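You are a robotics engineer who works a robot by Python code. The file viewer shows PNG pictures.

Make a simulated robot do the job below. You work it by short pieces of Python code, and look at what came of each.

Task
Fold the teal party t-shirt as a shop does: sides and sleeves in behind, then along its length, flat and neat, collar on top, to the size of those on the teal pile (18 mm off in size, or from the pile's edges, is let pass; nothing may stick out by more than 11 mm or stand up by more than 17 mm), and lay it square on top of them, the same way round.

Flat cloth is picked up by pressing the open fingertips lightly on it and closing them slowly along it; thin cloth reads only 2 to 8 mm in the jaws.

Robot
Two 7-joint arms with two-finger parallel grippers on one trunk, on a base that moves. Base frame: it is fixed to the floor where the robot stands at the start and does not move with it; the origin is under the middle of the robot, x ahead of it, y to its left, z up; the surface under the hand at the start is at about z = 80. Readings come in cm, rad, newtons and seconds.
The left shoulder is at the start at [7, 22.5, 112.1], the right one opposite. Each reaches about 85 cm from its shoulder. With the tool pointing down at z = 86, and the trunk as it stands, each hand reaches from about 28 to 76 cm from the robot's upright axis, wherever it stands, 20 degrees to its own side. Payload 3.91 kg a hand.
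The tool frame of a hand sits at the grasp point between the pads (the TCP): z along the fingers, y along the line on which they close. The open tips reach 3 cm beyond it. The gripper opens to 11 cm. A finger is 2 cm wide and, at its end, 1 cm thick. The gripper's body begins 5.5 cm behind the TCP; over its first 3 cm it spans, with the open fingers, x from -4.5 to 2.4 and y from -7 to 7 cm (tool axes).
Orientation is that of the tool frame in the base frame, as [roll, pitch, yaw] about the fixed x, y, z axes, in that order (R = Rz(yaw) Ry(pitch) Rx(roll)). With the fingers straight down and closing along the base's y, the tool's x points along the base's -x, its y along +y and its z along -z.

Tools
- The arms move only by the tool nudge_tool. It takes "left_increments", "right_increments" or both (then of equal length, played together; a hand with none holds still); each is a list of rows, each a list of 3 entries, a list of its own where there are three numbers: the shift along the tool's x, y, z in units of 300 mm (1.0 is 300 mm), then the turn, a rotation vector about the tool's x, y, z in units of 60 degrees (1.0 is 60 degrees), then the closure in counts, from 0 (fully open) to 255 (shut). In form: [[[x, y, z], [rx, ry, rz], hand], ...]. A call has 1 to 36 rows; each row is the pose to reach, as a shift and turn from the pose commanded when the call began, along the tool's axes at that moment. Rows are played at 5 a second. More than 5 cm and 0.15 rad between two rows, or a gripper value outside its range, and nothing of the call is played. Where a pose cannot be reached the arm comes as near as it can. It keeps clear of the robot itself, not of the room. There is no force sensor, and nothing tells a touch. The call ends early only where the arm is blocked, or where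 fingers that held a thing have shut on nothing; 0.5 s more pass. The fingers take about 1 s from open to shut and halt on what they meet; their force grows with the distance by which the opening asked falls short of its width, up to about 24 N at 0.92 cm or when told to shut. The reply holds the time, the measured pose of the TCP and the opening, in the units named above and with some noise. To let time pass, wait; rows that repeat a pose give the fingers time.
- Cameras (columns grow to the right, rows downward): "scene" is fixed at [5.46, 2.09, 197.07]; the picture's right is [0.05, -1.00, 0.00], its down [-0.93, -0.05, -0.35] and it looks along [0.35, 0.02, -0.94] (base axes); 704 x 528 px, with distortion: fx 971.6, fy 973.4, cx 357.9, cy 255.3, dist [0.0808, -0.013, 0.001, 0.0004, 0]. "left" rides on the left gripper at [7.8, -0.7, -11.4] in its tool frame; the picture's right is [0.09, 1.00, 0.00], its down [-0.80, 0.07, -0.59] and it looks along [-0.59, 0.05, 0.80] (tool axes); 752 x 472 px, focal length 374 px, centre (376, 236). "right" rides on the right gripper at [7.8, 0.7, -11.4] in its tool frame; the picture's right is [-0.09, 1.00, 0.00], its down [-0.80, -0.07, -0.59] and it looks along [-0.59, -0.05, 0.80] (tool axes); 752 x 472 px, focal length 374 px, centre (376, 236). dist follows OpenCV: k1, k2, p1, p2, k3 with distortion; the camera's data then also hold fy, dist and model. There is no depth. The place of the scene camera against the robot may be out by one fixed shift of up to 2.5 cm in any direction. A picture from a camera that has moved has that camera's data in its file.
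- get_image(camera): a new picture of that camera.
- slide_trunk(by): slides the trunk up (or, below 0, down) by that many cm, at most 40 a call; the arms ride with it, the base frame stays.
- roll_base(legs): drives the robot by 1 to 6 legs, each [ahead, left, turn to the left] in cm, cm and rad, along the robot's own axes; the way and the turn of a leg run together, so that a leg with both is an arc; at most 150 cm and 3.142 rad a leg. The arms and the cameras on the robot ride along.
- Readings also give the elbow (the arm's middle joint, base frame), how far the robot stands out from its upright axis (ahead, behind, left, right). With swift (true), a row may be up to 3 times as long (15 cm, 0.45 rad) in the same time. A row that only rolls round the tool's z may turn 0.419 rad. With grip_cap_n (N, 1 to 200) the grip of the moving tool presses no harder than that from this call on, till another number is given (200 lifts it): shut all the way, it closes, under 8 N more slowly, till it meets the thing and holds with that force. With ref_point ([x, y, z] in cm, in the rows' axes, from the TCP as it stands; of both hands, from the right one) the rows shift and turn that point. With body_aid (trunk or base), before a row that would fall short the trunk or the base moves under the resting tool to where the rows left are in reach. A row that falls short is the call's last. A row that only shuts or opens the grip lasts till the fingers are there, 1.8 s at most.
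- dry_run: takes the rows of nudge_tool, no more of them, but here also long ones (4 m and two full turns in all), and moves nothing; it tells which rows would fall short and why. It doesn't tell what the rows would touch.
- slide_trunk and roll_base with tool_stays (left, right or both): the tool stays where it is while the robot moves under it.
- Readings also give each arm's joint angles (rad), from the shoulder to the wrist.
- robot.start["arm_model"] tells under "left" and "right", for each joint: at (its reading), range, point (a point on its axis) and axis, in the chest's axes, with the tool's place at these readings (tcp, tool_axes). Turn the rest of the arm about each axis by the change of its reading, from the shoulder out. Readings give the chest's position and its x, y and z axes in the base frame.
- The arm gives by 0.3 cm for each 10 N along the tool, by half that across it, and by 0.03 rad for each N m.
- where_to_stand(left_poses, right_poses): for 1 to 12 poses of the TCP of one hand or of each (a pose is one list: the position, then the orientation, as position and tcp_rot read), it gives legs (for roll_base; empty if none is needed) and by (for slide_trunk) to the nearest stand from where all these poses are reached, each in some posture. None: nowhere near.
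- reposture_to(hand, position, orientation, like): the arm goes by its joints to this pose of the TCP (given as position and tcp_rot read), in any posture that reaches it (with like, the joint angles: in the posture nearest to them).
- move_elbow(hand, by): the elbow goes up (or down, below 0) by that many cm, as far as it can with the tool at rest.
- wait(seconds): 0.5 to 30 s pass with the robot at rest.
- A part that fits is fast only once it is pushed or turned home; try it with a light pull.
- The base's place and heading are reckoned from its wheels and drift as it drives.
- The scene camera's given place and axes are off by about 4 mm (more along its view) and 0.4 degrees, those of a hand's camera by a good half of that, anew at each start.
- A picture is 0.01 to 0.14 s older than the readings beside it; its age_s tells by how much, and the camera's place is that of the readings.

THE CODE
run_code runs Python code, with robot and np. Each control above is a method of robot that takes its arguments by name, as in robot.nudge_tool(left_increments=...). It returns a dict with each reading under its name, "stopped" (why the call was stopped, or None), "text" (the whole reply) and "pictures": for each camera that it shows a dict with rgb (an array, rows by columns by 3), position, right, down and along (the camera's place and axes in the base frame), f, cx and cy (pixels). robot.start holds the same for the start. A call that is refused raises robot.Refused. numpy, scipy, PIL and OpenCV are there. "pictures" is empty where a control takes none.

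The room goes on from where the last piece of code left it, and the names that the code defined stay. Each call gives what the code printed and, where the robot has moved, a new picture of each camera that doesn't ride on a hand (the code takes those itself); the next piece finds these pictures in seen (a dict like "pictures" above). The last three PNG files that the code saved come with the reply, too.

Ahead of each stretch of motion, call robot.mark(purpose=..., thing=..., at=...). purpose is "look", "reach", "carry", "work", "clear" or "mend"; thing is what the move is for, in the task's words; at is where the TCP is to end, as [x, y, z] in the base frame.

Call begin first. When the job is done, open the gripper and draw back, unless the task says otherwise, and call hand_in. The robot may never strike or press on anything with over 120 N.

Request:
begin()

```text
The code runs in /workdir/runs/start0.
t: 0.0
left_position: [50.11, 24.08, 111.23]
left_tcp_rot: [3.142, 0.0, 3.142]
left_opening: 10.99
left_joint angles: [2.662, 0.442, -2.468, 1.531, -1.41, 0.935, 2.283]
left_elbow: [21.1, 34.2, 135.9]
right_position: [49.52, -16.72, 104.38]
right_tcp_rot: [-3.14, -0.002, 3.142]
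right_opening: 10.99
right_joint angles: [2.475, 0.463, -2.244, 1.677, -1.312, 0.756, 2.608]
right_elbow: [25.0, -34.5, 132.9]
trunk travel left (down, up): [-61.6, 32.4]
robot x, y, heading: [0.02, -0.13, -0.002]
stands out: [55.0, 26.0, 42.0, 42.0]
chest position: [0.46, 0.02, 112.06]
chest axes: [[1.0, 0.0, -0.0041], [0.0, 1.0, -0.0002], [0.0041, 0.0002, 1.0]]
at 0 s; pictures: scene
```

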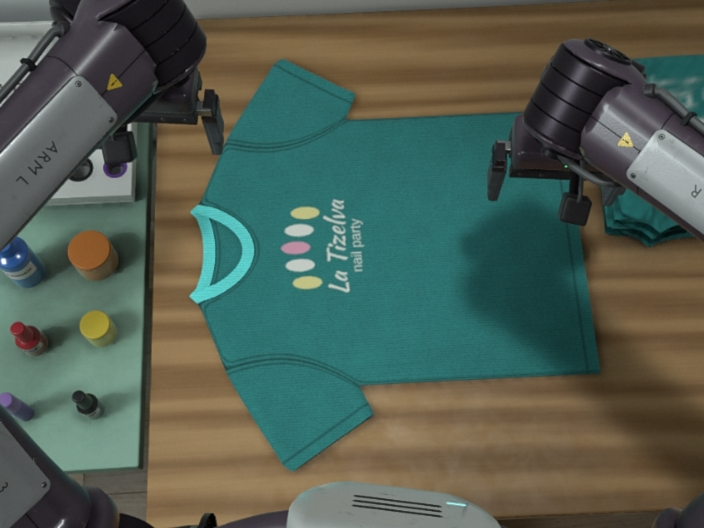

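```python
from PIL import Image
import cv2, os
print({k:(v if k not in ('pictures','text') else '...') for k,v in robot.start.items()})
print(robot.start['text'])
P={}
for c in ['scene','left','right']:
    r=robot.get_image(camera=c)
    p=r['pictures'][c]; P[c]=p
    print(c,{k:v for k,v in p.items() if k!='rgb'})
    im=Image.fromarray(p['rgb'])
    im.resize((im.width*2,im.height*2),Image.LANCZOS).save(f'{c}0.png')
print(os.getcwd())
```

```text
{'stopped': None, 'text': '...', 't': 0.0, 'left_position': [50.11, 24.08, 111.23], 'left_tcp_rot': [3.142, 0.0, 3.142], 'left_opening': 10.99, 'left_joint angles': [2.662, 0.442, -2.468, 1.531, -1.41, 0.935, 2.283], 'left_elbow': [21.1, 34.2, 135.9], 'right_position': [49.52, -16.72, 104.38], 'right_tcp_rot': [-3.14, -0.002, 3.142], 'right_opening': 10.99, 'right_joint angles': [2.475, 0.463, -2.244, 1.677, -1.312, 0.756, 2.608], 'right_elbow': [25.0, -34.5, 132.9], 'trunk travel left (down, up)': [-61.6, 32.4], 'robot x, y, heading': [0.02, -0.13, -0.002], 'stands out': [55.0, 26.0, 42.0, 42.0], 'chest position': [0.46, 0.02, 112.06], 'chest axes': [[1.0, 0.0, -0.0041], [0.0, 1.0, -0.0002], [0.0041, 0.0002, 1.0]], 'pictures': '...', 'arm_model': {'left': {'at': [2.66215, 0.44104, -2.46755, 1.53135, -1.4097, 0.93602, 2.28272], 'range': [[-1.15192, 2.96706], [-0.40143, 2.56563], [-2.56563, 2.56563], [0.03491, 2.51327], [-1.46608, 1.46608], [-2.00713, 2.00713], [-3.00197, 3.00197]], 'point': [[6.54, 15.48, 0.05], [6.54, 22.48, 0.05], [10.27, 26.32, 7.29], [20.59, 34.15, 23.93], [45.07, 19.46, 23.02], [49.05, 24.03, 18.6], [49.1, 24.03, 13.1]], 'axis': [[0.0, -1.0, -0.0002], [-0.8892, -0.0001, 0.4576], [-0.4138, -0.4267, -0.8042], [0.4023, 0.7067, -0.582], [-0.3813, -0.4486, -0.8083], [-0.757, 0.6534, -0.0055], [-0.0077, -0.0004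, 1.0]], 'slides': [False, False, False, False, False, False, False], 'tcp': [49.2, 24.04, -0.4], 'tool_axes': [[-1.0, 0.0001, -0.0077], [0.0001, 1.0, 0.0004], [0.0077, 0.0004, -1.0]]}, 'right': {'at': [2.47505, 0.46304, -2.24484, 1.67656, -1.31231, 0.75538, 2.60717], 'range': [[-1.15192, 2.96706], [-0.40143, 2.56563], [-2.56563, 2.56563], [0.03491, 2.51327], [-1.46608, 1.46608], [-2.00713, 2.00713], [-3.00197, 3.00197]], 'point': [[6.54, -15.52, 0.04], [6.54, -22.52, 0.04], [11.49, -26.54, 6.39], [24.46, -34.53, 20.99], [44.08, -14.11, 17.17], [48.54, -16.74, 11.74], [48.58, -16.74, 6.24]], 'axis': [[0.0, -1.0, -0.0002], [0.7885, 0.0001, -0.615], [0.5503, -0.4468, 0.7054], [-0.4446, 0.5583, 0.7005], [0.6218, -0.3705, 0.69], [0.5098, 0.8603, 0.0026], [0.0066, -0.0009, -1.0]], 'slides': [False, False, False, False, False, False, False], 'tcp': [48.67, -16.75, -7.26], 'tool_axes': [[-1.0, 0.0005, -0.0066], [0.0005, 1.0, -0.0009], [0.0066, -0.0009, -1.0]]}}}
t: 0.0
left_position: [50.11, 24.08, 111.23]
left_tcp_rot: [3.142, 0.0, 3.142]
left_opening: 10.99
left_joint angles: [2.662, 0.442, -2.468, 1.531, -1.41, 0.935, 2.283]
left_elbow: [21.1, 34.2, 135.9]
right_position: [49.52, -16.72, 104.38]
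right_tcp_rot: [-3.14, -0.002, 3.142]
right_opening: 10.99
right_joint angles: [2.475, 0.463, -2.244, 1.677, -1.312, 0.756, 2.608]
right_elbow: [25.0, -34.5, 132.9]
trunk travel left (down, up): [-61.6, 32.4]
robot x, y, heading: [0.02, -0.13, -0.002]
stands out: [55.0, 26.0, 42.0, 42.0]
chest position: [0.46, 0.02, 112.06]
chest axes: [[1.0, 0.0, -0.0041], [0.0, 1.0, -0.0002], [0.0041, 0.0002, 1.0]]
scene {'position': array([  5.46,   2.09, 197.07]), 'right': array([ 0.0485, -0.9988,  0.    ]), 'down': array([-0.9341, -0.0454, -0.354 ]), 'along': array([ 0.3536,  0.0172, -0.9352]), 'f': 971.6, 'cx': 357.9, 'cy': 255.3, 'fy': 973.4, 'dist': array([ 0.0808, -0.013 ,  0.001 ,  0.0004,  0.    ]), 'model': 'radial', 'age_s': 0.043}
left {'position': array([ 42.41,  23.49, 122.62]), 'right': array([-0.0874,  0.9961,  0.0022]), 'down': array([0.8018, 0.0689, 0.5937]), 'along': array([ 0.5913,  0.0537, -0.8047]), 'f': 374.3, 'cx': 376.0, 'cy': 236.0, 'age_s': 0.028}
right {'position': array([ 41.76, -15.93, 115.81]), 'right': array([8.900e-02, 9.961e-01, 7.000e-04]), 'down': array([ 0.8024, -0.0721,  0.5924]), 'along': array([ 0.5902, -0.0522, -0.8055]), 'f': 374.3, 'cx': 376.0, 'cy': 236.0, 'age_s': 0.043}
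/workdir/runs/start0
at 0 s; pictures: scene0.png, left0.png, right0.png
```

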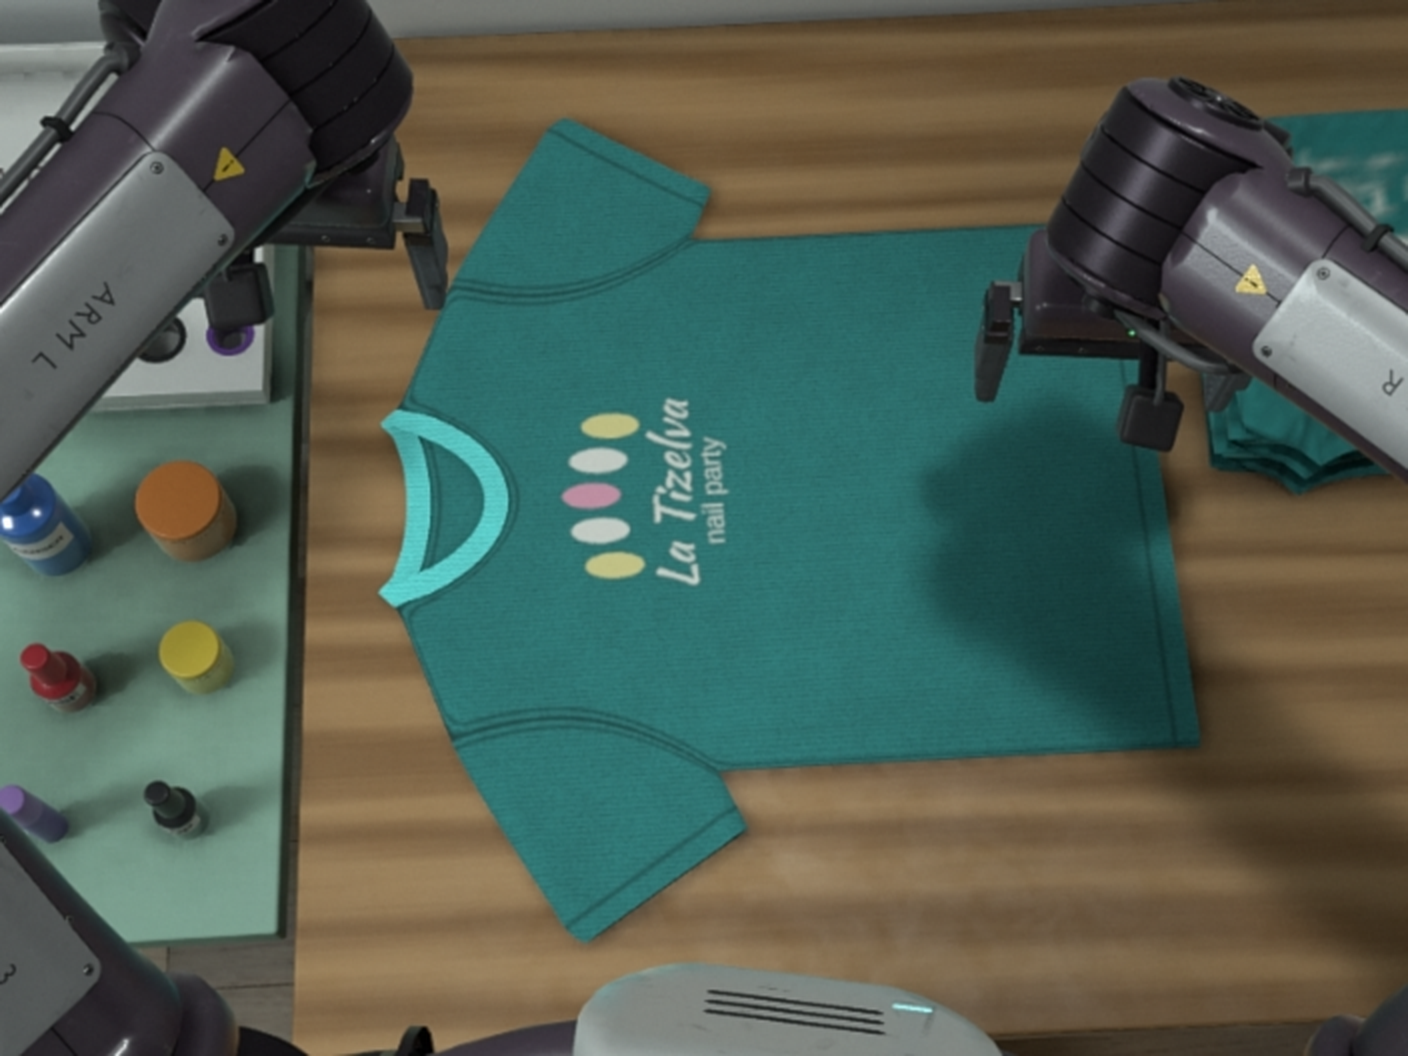

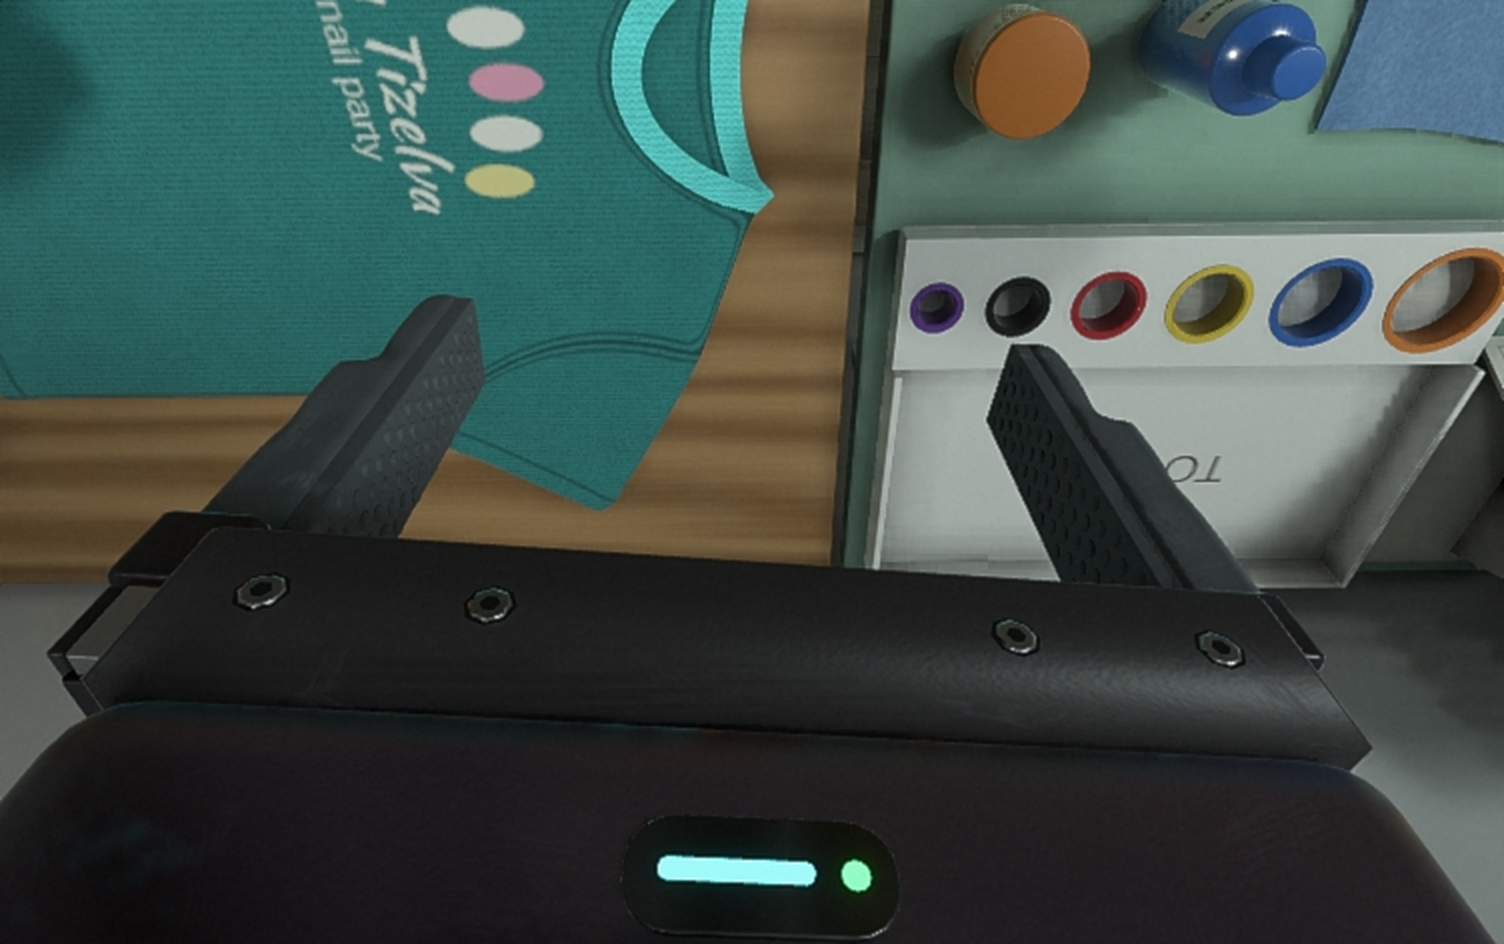

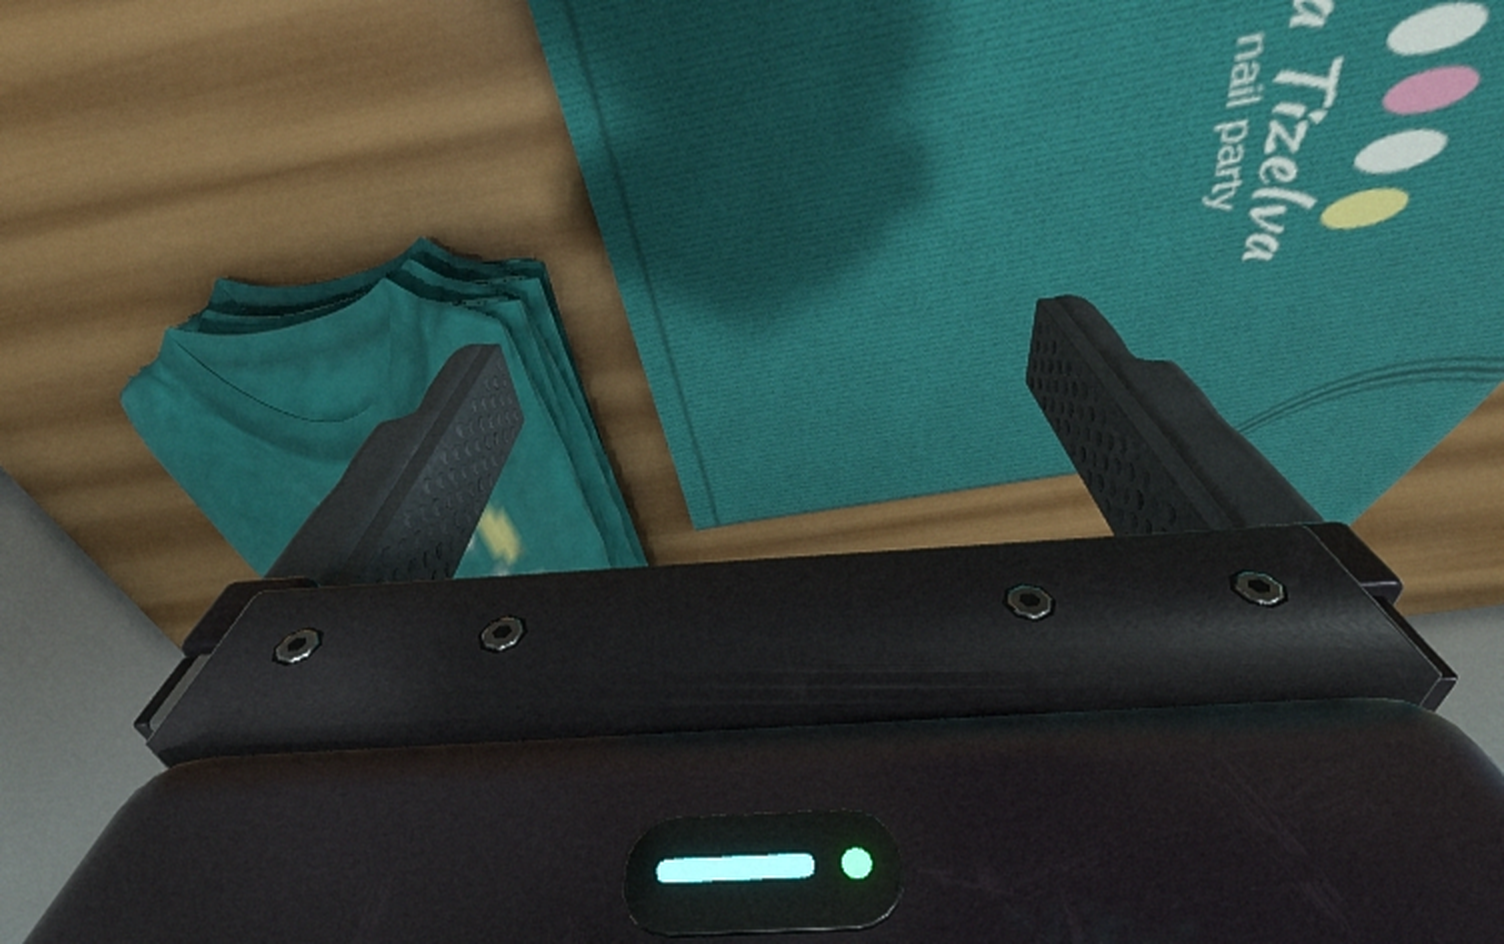

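```python
def ray(p,uv):
    uv=np.asarray(uv,float).reshape(-1,2)
    K=np.array([[p['f'],0,p['cx']],[0,p.get('fy',p['f']),p['cy']],[0,0,1]])
    d=np.array(p.get('dist',np.zeros(5)),float)
    n=cv2.undistortPoints(uv.reshape(-1,1,2),K,d).reshape(-1,2)
    return n[:,:1]*np.array(p['right'])+n[:,1:]*np.array(p['down'])+np.array(p['along'])
def bp(p,uv,z=80):
    r=ray(p,uv); o=np.array(p['position'])
    return o+r*((z-o[2])/r[:,2:])
def proj(p,X):
    X=np.asarray(X,float).reshape(-1,3)-np.array(p['position'])
    c=np.stack([X@p['right'],X@p['down'],X@p['along']],1)
    K=np.array([[p['f'],0,p['cx']],[0,p.get('fy',p['f']),p['cy']],[0,0,1]])
    d=np.array(p.get('dist',np.zeros(5)),float)
    uv,_=cv2.projectPoints(c,np.zeros(3),np.zeros(3),K,d)
    return uv.reshape(-1,2)
def tri(obs):
    A=np.zeros((3,3));b=np.zeros(3)
    for p,uv in obs:
        r=ray(p,uv)[0]; r/=np.linalg.norm(r); M=np.eye(3)-np.outer(r,r)
        A+=M;b+=M@np.array(p['position'])
    X=np.linalg.solve(A,b)
    return X,[np.round(proj(p,X)[0]-uv,1) for p,uv in obs]
def ortho(p,z=80,x0=10,x1=85,y0=-60,y1=45,s=14,grid=True):
    W=int((y1-y0)*s);H=int((x1-x0)*s)
    yy,xx=np.meshgrid(y1-(np.arange(W)+.5)/s,x1-(np.arange(H)+.5)/s)
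    X=np.stack([xx,yy,np.full_like(xx,z)],-1).reshape(-1,3)
    Xc=X-np.array(p['position'])
    c=np.stack([Xc@p['right'],Xc@p['down'],Xc@p['along']],1)
    a=c[:,0]/c[:,2];b=c[:,1]/c[:,2]
    k1,k2,p1,p2,k3=p.get('dist',np.zeros(5)); r2=a*a+b*b
    f=1+k1*r2+k2*r2*r2+k3*r2**3
    u=(a*f+2*p1*a*b+p2*(r2+2*a*a))*p['f']+p['cx']; v=(b*f+p1*(r2+2*b*b)+2*p2*a*b)*p.get('fy',p['f'])+p['cy']
    u[c[:,2]<=0]=-10
    im=cv2.remap(p['rgb'],u.reshape(H,W).astype(np.float32),v.reshape(H,W).astype(np.float32),cv2.INTER_CUBIC)
    im=np.ascontiguousarray(im)
    if grid:
        ov=im.copy()
        for x in range(int(np.ceil(x0/5)*5),int(x1)+1,5):
            r=int((x1-x)*s); cv2.line(ov,(0,r),(W,r),(255,255,255),1); cv2.putText(im,str(x),(2,r-2),0,.45,(255,255,0),1);cv2.putText(ov,str(x),(2,r-2),0,.45,(255,255,0),1)
        for y in range(int(np.ceil(y0/5)*5),int(y1)+1,5):
            c_=int((y1-y)*s); cv2.line(ov,(c_,0),(c_,H),(255,255,255),1); cv2.putText(im,str(y),(c_+2,12),0,.45,(255,255,0),1);cv2.putText(ov,str(y),(c_+2,12),0,.45,(255,255,0),1)
        im=cv2.addWeighted(im,.75,ov,.25,0)
    return im
def blob(p,uv,rad=14):
    im=p['rgb'].astype(float);u,v=int(uv[0]),int(uv[1])
    m=(im[:,:,0]>110).astype(np.uint8)
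    n,l,s,c=cv2.connectedComponentsWithStats(m)
    return c[l[v,u]]
S=[(305,213),(299,230),(296,248),(300,265),(307,283)]
L=[(250,90),(253,66),(253,41),(243,13),None]
R=[(682,104),(700,75),(716,44),(719,13),None]
for s,l,r in zip(S,L,R):
    if l is None: continue
    s=blob(P['scene'],s);l=blob(P['left'],l);r=blob(P['right'],r)
    print(tri([(P['left'],l),(P['right'],r)]), tri([(P['scene'],s),(P['left'],l),(P['right'],r)]), bp(P['scene'],s),bp(P['left'],l),bp(P['right'],r))
for c in P: Image.fromarray(ortho(P[c])).save(f'o_{c}.png')
```

```text
(array([54.76600439, 11.05540516, 81.04141086]), [array([ 0.1, -0. ]), array([0.1, 0.1])]) (array([54.81575082, 11.19679907, 81.04386276]), [array([1.6, 0.8]), array([1.4, 0.6]), array([1.5, 0.5])]) [[55.36279713 11.50400055 80.        ]] [[55.08028032 10.74322826 80.        ]] [[55.15064051 11.86291421 80.        ]]
(array([52.34658713, 11.65017217, 81.03600748]), [array([0.1, 0. ]), array([0.1, 0. ])]) (array([52.38551567, 11.7884705 , 81.03445251]), [array([1.6, 0.6]), array([1.5, 0.6]), array([1.5, 0.3])]) [[52.88419408 12.0933219  80.        ]] [[52.59376463 11.35524701 80.        ]] [[52.66237563 12.47190816 80.        ]]
(array([49.93356579, 11.91282476, 81.03453914]), [array([ 0.1, -0.1]), array([0.1, 0.2])]) (array([49.96648623, 12.05936417, 81.02992503]), [array([1.7, 0.6]), array([1.6, 0.4]), array([1.7, 0.4])]) [[50.43030442 12.37768013 80.        ]] [[50.13085727 11.62379785 80.        ]] [[50.16644677 12.7400783  80.        ]]
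(array([47.62756015, 11.17623564, 81.02832983]), [array([0.1, 0. ]), array([0.1, 0. ])]) (array([47.6472838 , 11.31707978, 81.01754095]), [array([1.7, 0.4]), array([1.6, 0.4]), array([1.7, 0.1])]) [[48.05776206 11.61723763 80.        ]] [[47.75594556 10.87183396 80.        ]] [[47.80165847 11.97767972 80.        ]]
at 0 s; pictures: o_scene.png, o_left.png, o_right.png
```

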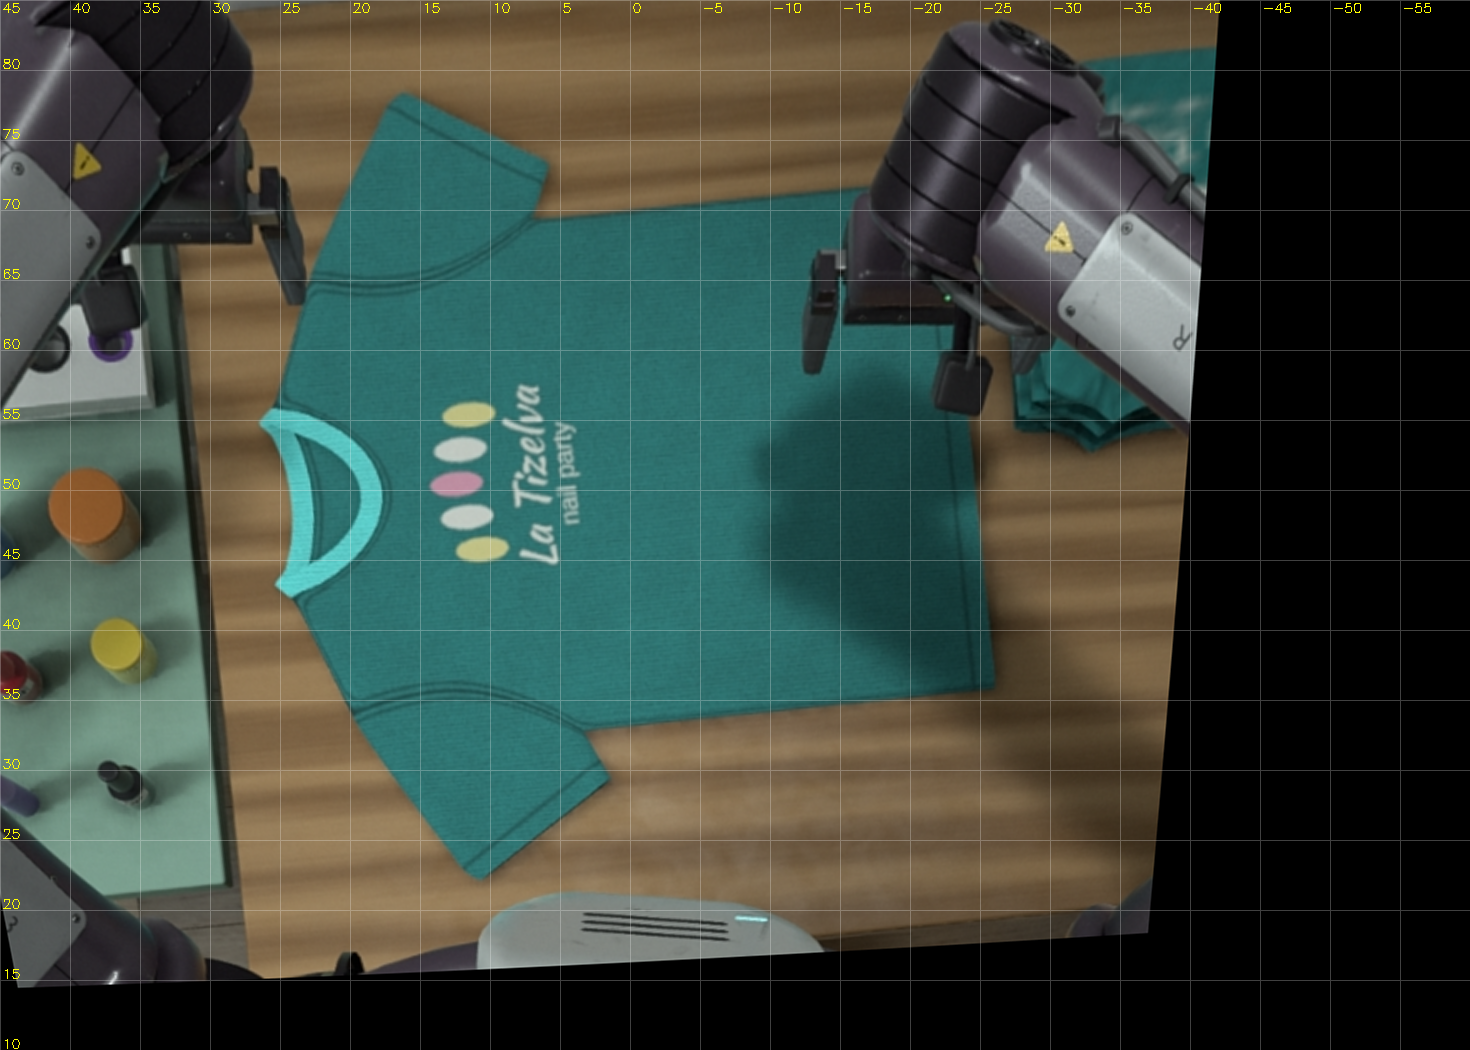

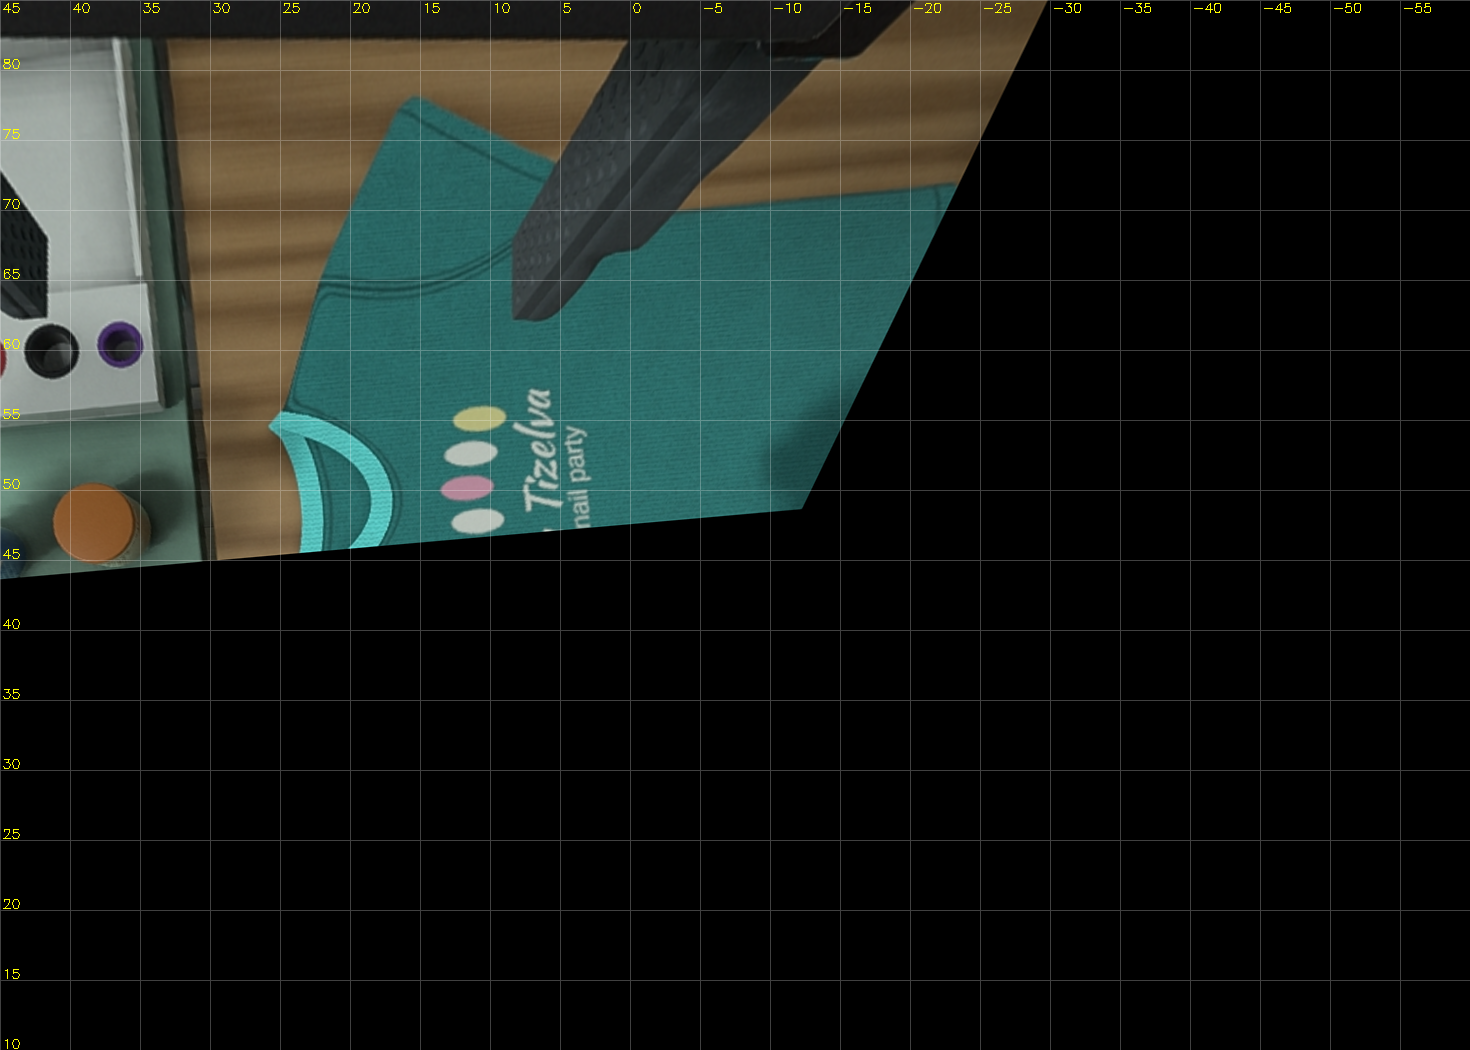

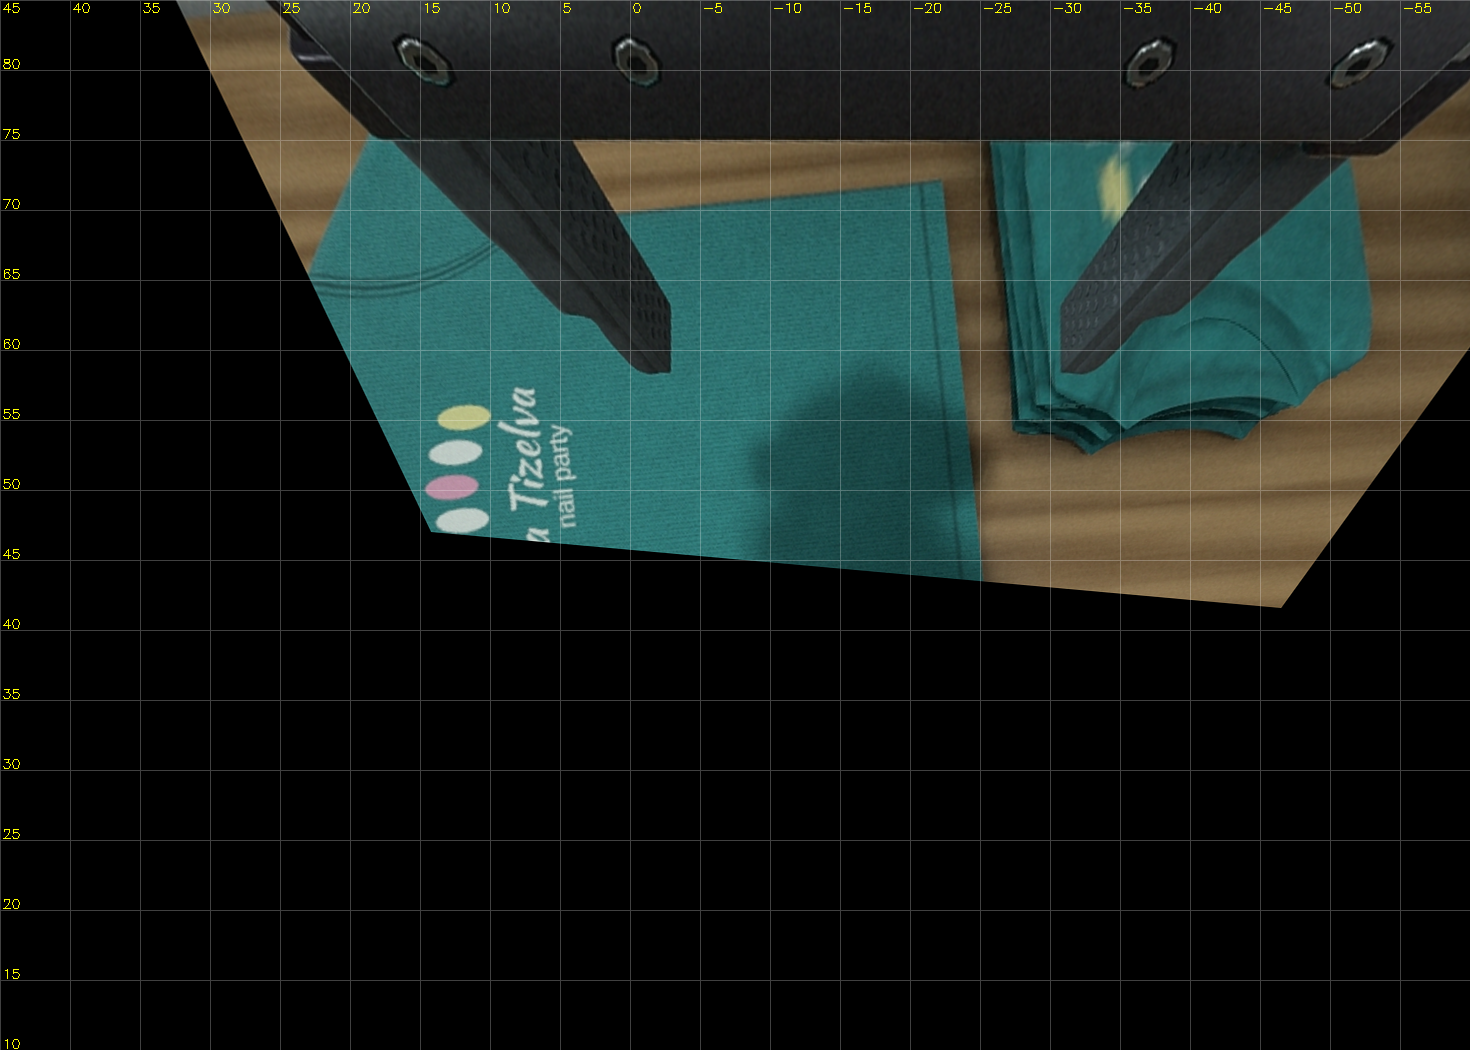

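```python
def avg(c,n=6):
    ps=[robot.get_image(camera=c)['pictures'][c] for i in range(n)]
    p=dict(ps[-1]); p['rgb']=np.clip(np.mean([q['rgb'].astype(float) for q in ps],0),0,255).astype(np.uint8); return p
def crop(p,u0,v0,u1,v1,s,name,gain=1.0):
    im=p['rgb'][v0:v1,u0:u1].astype(float)*gain
    im=cv2.resize(np.clip(im,0,255).astype(np.uint8),None,fx=s,fy=s,interpolation=cv2.INTER_CUBIC)
    st=10 if s>=6 else 20
    for u in range(int(np.ceil(u0/st)*st),u1,st):
        x=int((u-u0+.5)*s); cv2.line(im,(x,0),(x,8),(255,255,0),1); cv2.putText(im,str(u),(x-12,20),0,.4,(255,255,0),1)
    for v in range(int(np.ceil(v0/st)*st),v1,st):
        y=int((v-v0+.5)*s); cv2.line(im,(0,y),(8,y),(255,255,0),1); cv2.putText(im,str(v),(10,y+4),0,.4,(255,255,0),1)
    Image.fromarray(im).save(name)
P={c:avg(c) for c in P}
P0=dict(P)
crop(P['right'],40,100,370,300,4,'a.png',1.5)
crop(P['scene'],570,40,704,260,6,'b.png',1.5)
crop(P['left'],280,0,460,140,8,'c.png',1.3)
```

```text
at 0 s; pictures: a.png, b.png, c.png
```

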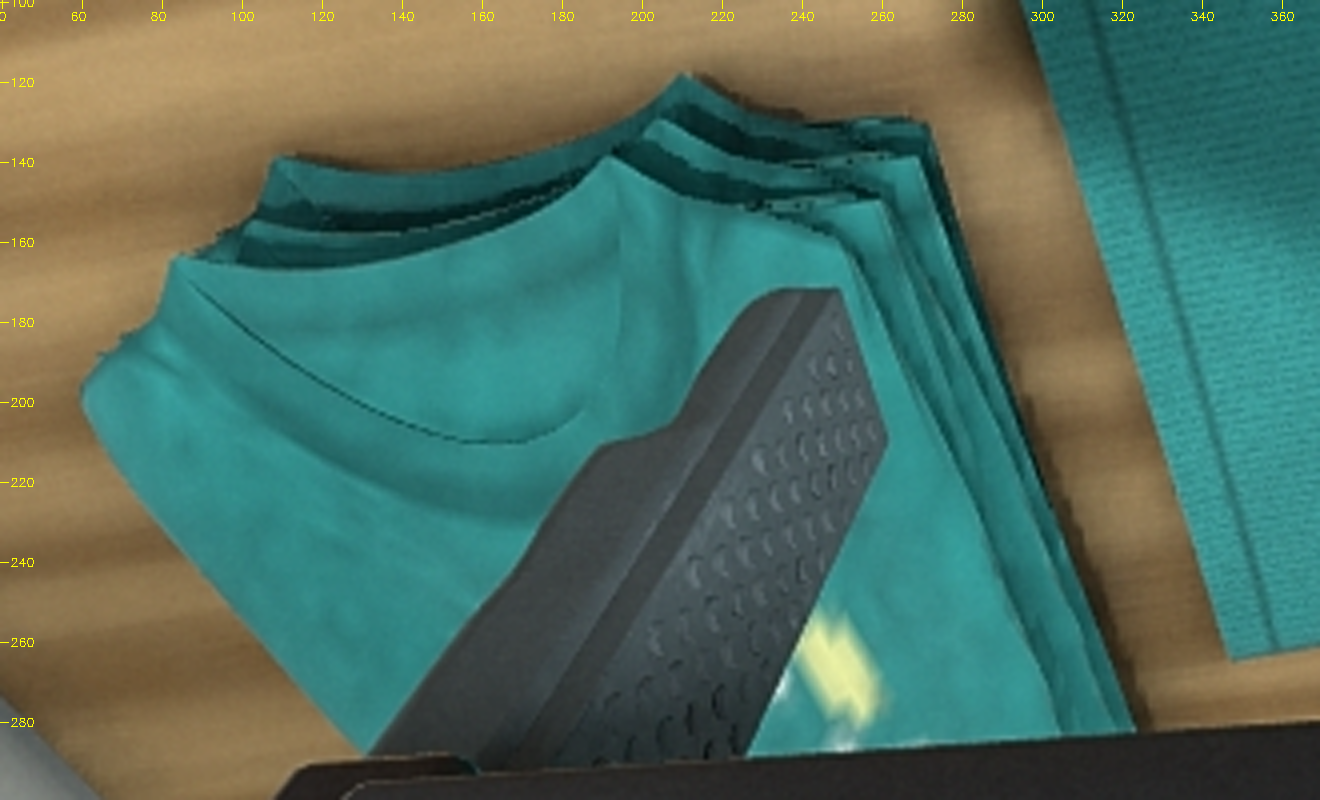

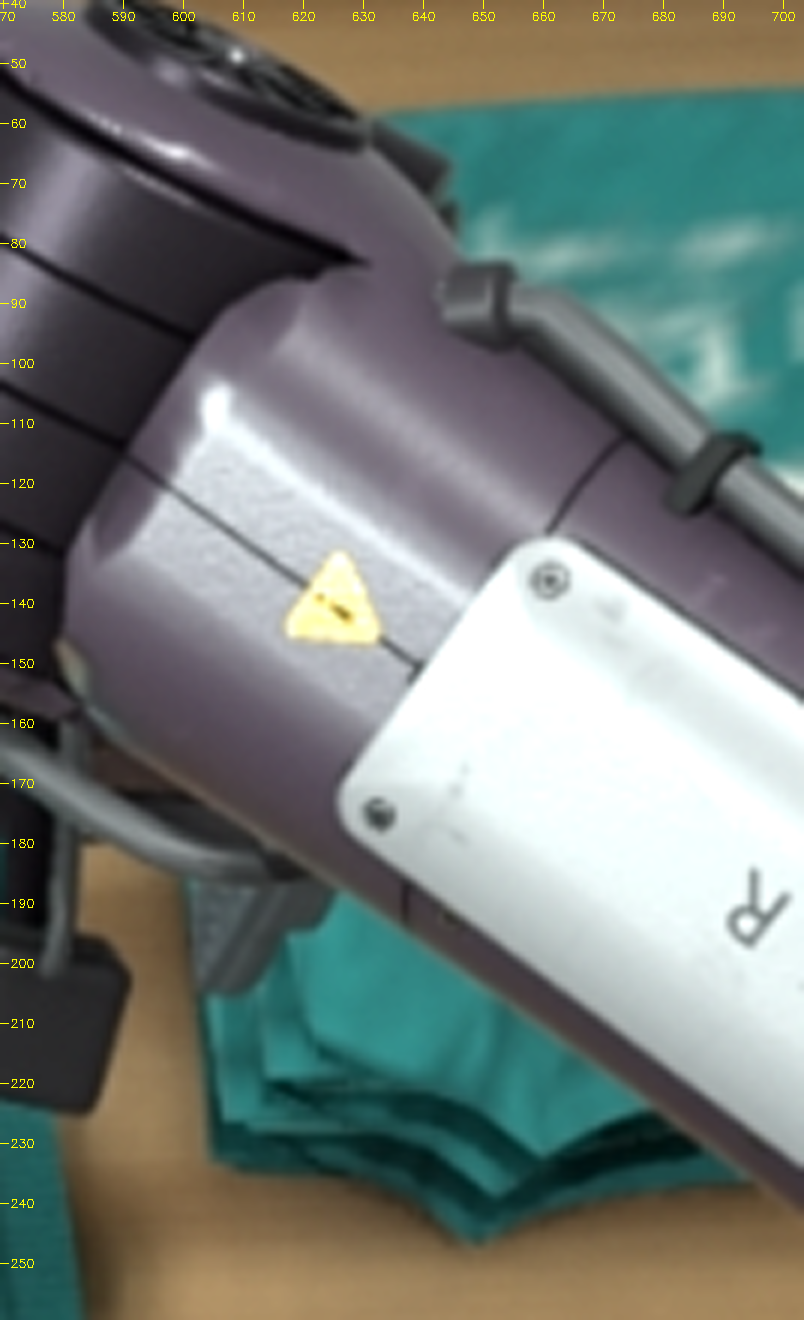

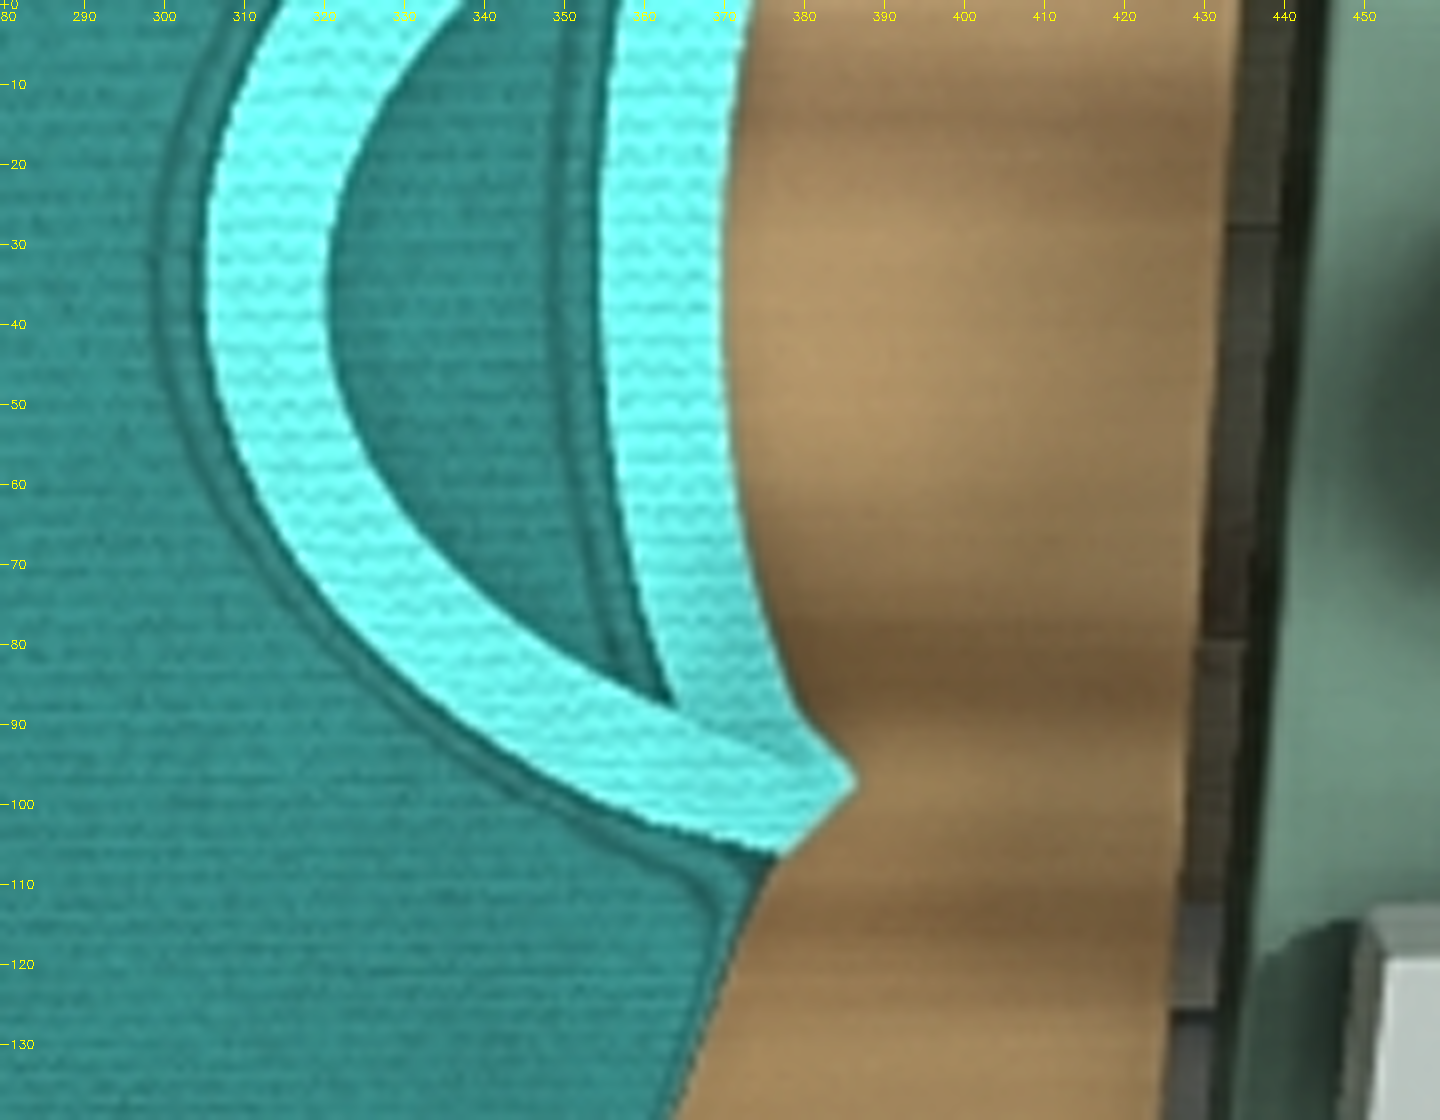

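```python
np.set_printoptions(precision=2,suppress=True,linewidth=150)
# fix scene camera shift against the hand cameras using the print
Xs=[];ds=[]
for s,l,r in zip(S,L,R):
    if l is None: continue
    s=blob(P['scene'],s);l=blob(P['left'],l);r=blob(P['right'],r)
    X,_=tri([(P['left'],l),(P['right'],r)]); ds.append(X-bp(P['scene'],s,X[2])[0])
SH=np.mean(ds,0);print('scene shift',SH)
def fix(p):
    q=dict(p); q['position']=np.array([5.46,2.09,197.07])+SH; return q
sc=fix(P['scene'])
for n,s,r in [('bot tip',(649,247),(210.5,118)),('mid tip',(652.5,239),(204,129.5)),('top tip',(660,232.5),(192,138.5)),('bot corner',(605,233),(271.5,130)),('mid corner',(607,226.5),(269,139)),('top low corner',(614,219),(259.5,150)),('top corner',(622,213),(250,159))]:
    print(n,tri([(sc,s),(P['right'],r)]))
for z in [83,84,85,86]:
    print(z,bp(P['right'],[(192,138.5),(84,163.5),(60,198),(131,287),(250,159),(304,284),(259.5,150)],z).tolist().__repr__()[:0],np.round(bp(P['right'],[(192,138.5),(84,163.5),(60,198),(131,287),(250,159),(304,284),(259.5,150)],z)[:,:2],1).tolist(), bp(sc,[(635,58),(700,54)],z)[:,:2].round(1).tolist())
Image.fromarray(ortho(sc,81,15,85,-42,35,16)).save('a.png')
Image.fromarray(ortho(P['right'],84.5,45,85,-60,-15,24)).save('b.png')
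```

```text
scene shift [-0.11 -0.36  0.  ]
bot tip (array([ 53.17, -33.83,  78.2 ]), [array([-0.6,  0.9]), array([-0.5,  1.3])])
mid tip (array([ 53.45, -33.7 ,  80.49]), [array([-0.2,  0.4]), array([-0.2,  0.6])])
top tip (array([ 53.48, -34.03,  82.64]), [array([-0.2,  0.5]), array([-0.1,  0.7])])
bot corner (array([ 55.6 , -28.63,  76.39]), [array([-1.1,  1. ]), array([-1.1,  1.5])])
mid corner (array([ 56.14, -28.73,  77.47]), [array([-0.6,  0.8]), array([-0.5,  1.1])])
top low corner (array([ 56.14, -29.04,  80.16]), [array([-0.2,  0.4]), array([-0.1,  0.7])])
top corner (array([ 56.5 , -29.79,  81.36]), [array([-0.1,  0.5]), array([-0. ,  0.7])])
83  [[53.3, -33.8], [54.8, -45.0], [58.2, -49.5], [70.8, -48.2], [55.7, -29.1], [72.2, -27.3], [54.9, -28.0]] [[78.6, -32.0], [79.6, -40.7]]
84  [[52.9, -33.3], [54.4, -44.1], [57.7, -48.5], [69.9, -47.2], [55.3, -28.7], [71.2, -27.0], [54.5, -27.6]] [[78.0, -31.8], [78.9, -40.3]]
85  [[52.6, -32.7], [54.0, -43.2], [57.2, -47.4], [69.0, -46.3], [54.9, -28.3], [70.3, -26.6], [54.1, -27.2]] [[77.3, -31.5], [78.3, -39.9]]
86  [[52.2, -32.2], [53.6, -42.3], [56.7, -46.4], [68.1, -45.3], [54.5, -27.9], [69.4, -26.3], [53.7, -26.9]] [[76.7, -31.2], [77.6, -39.6]]
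at 0 s; pictures: a.png, b.png
```

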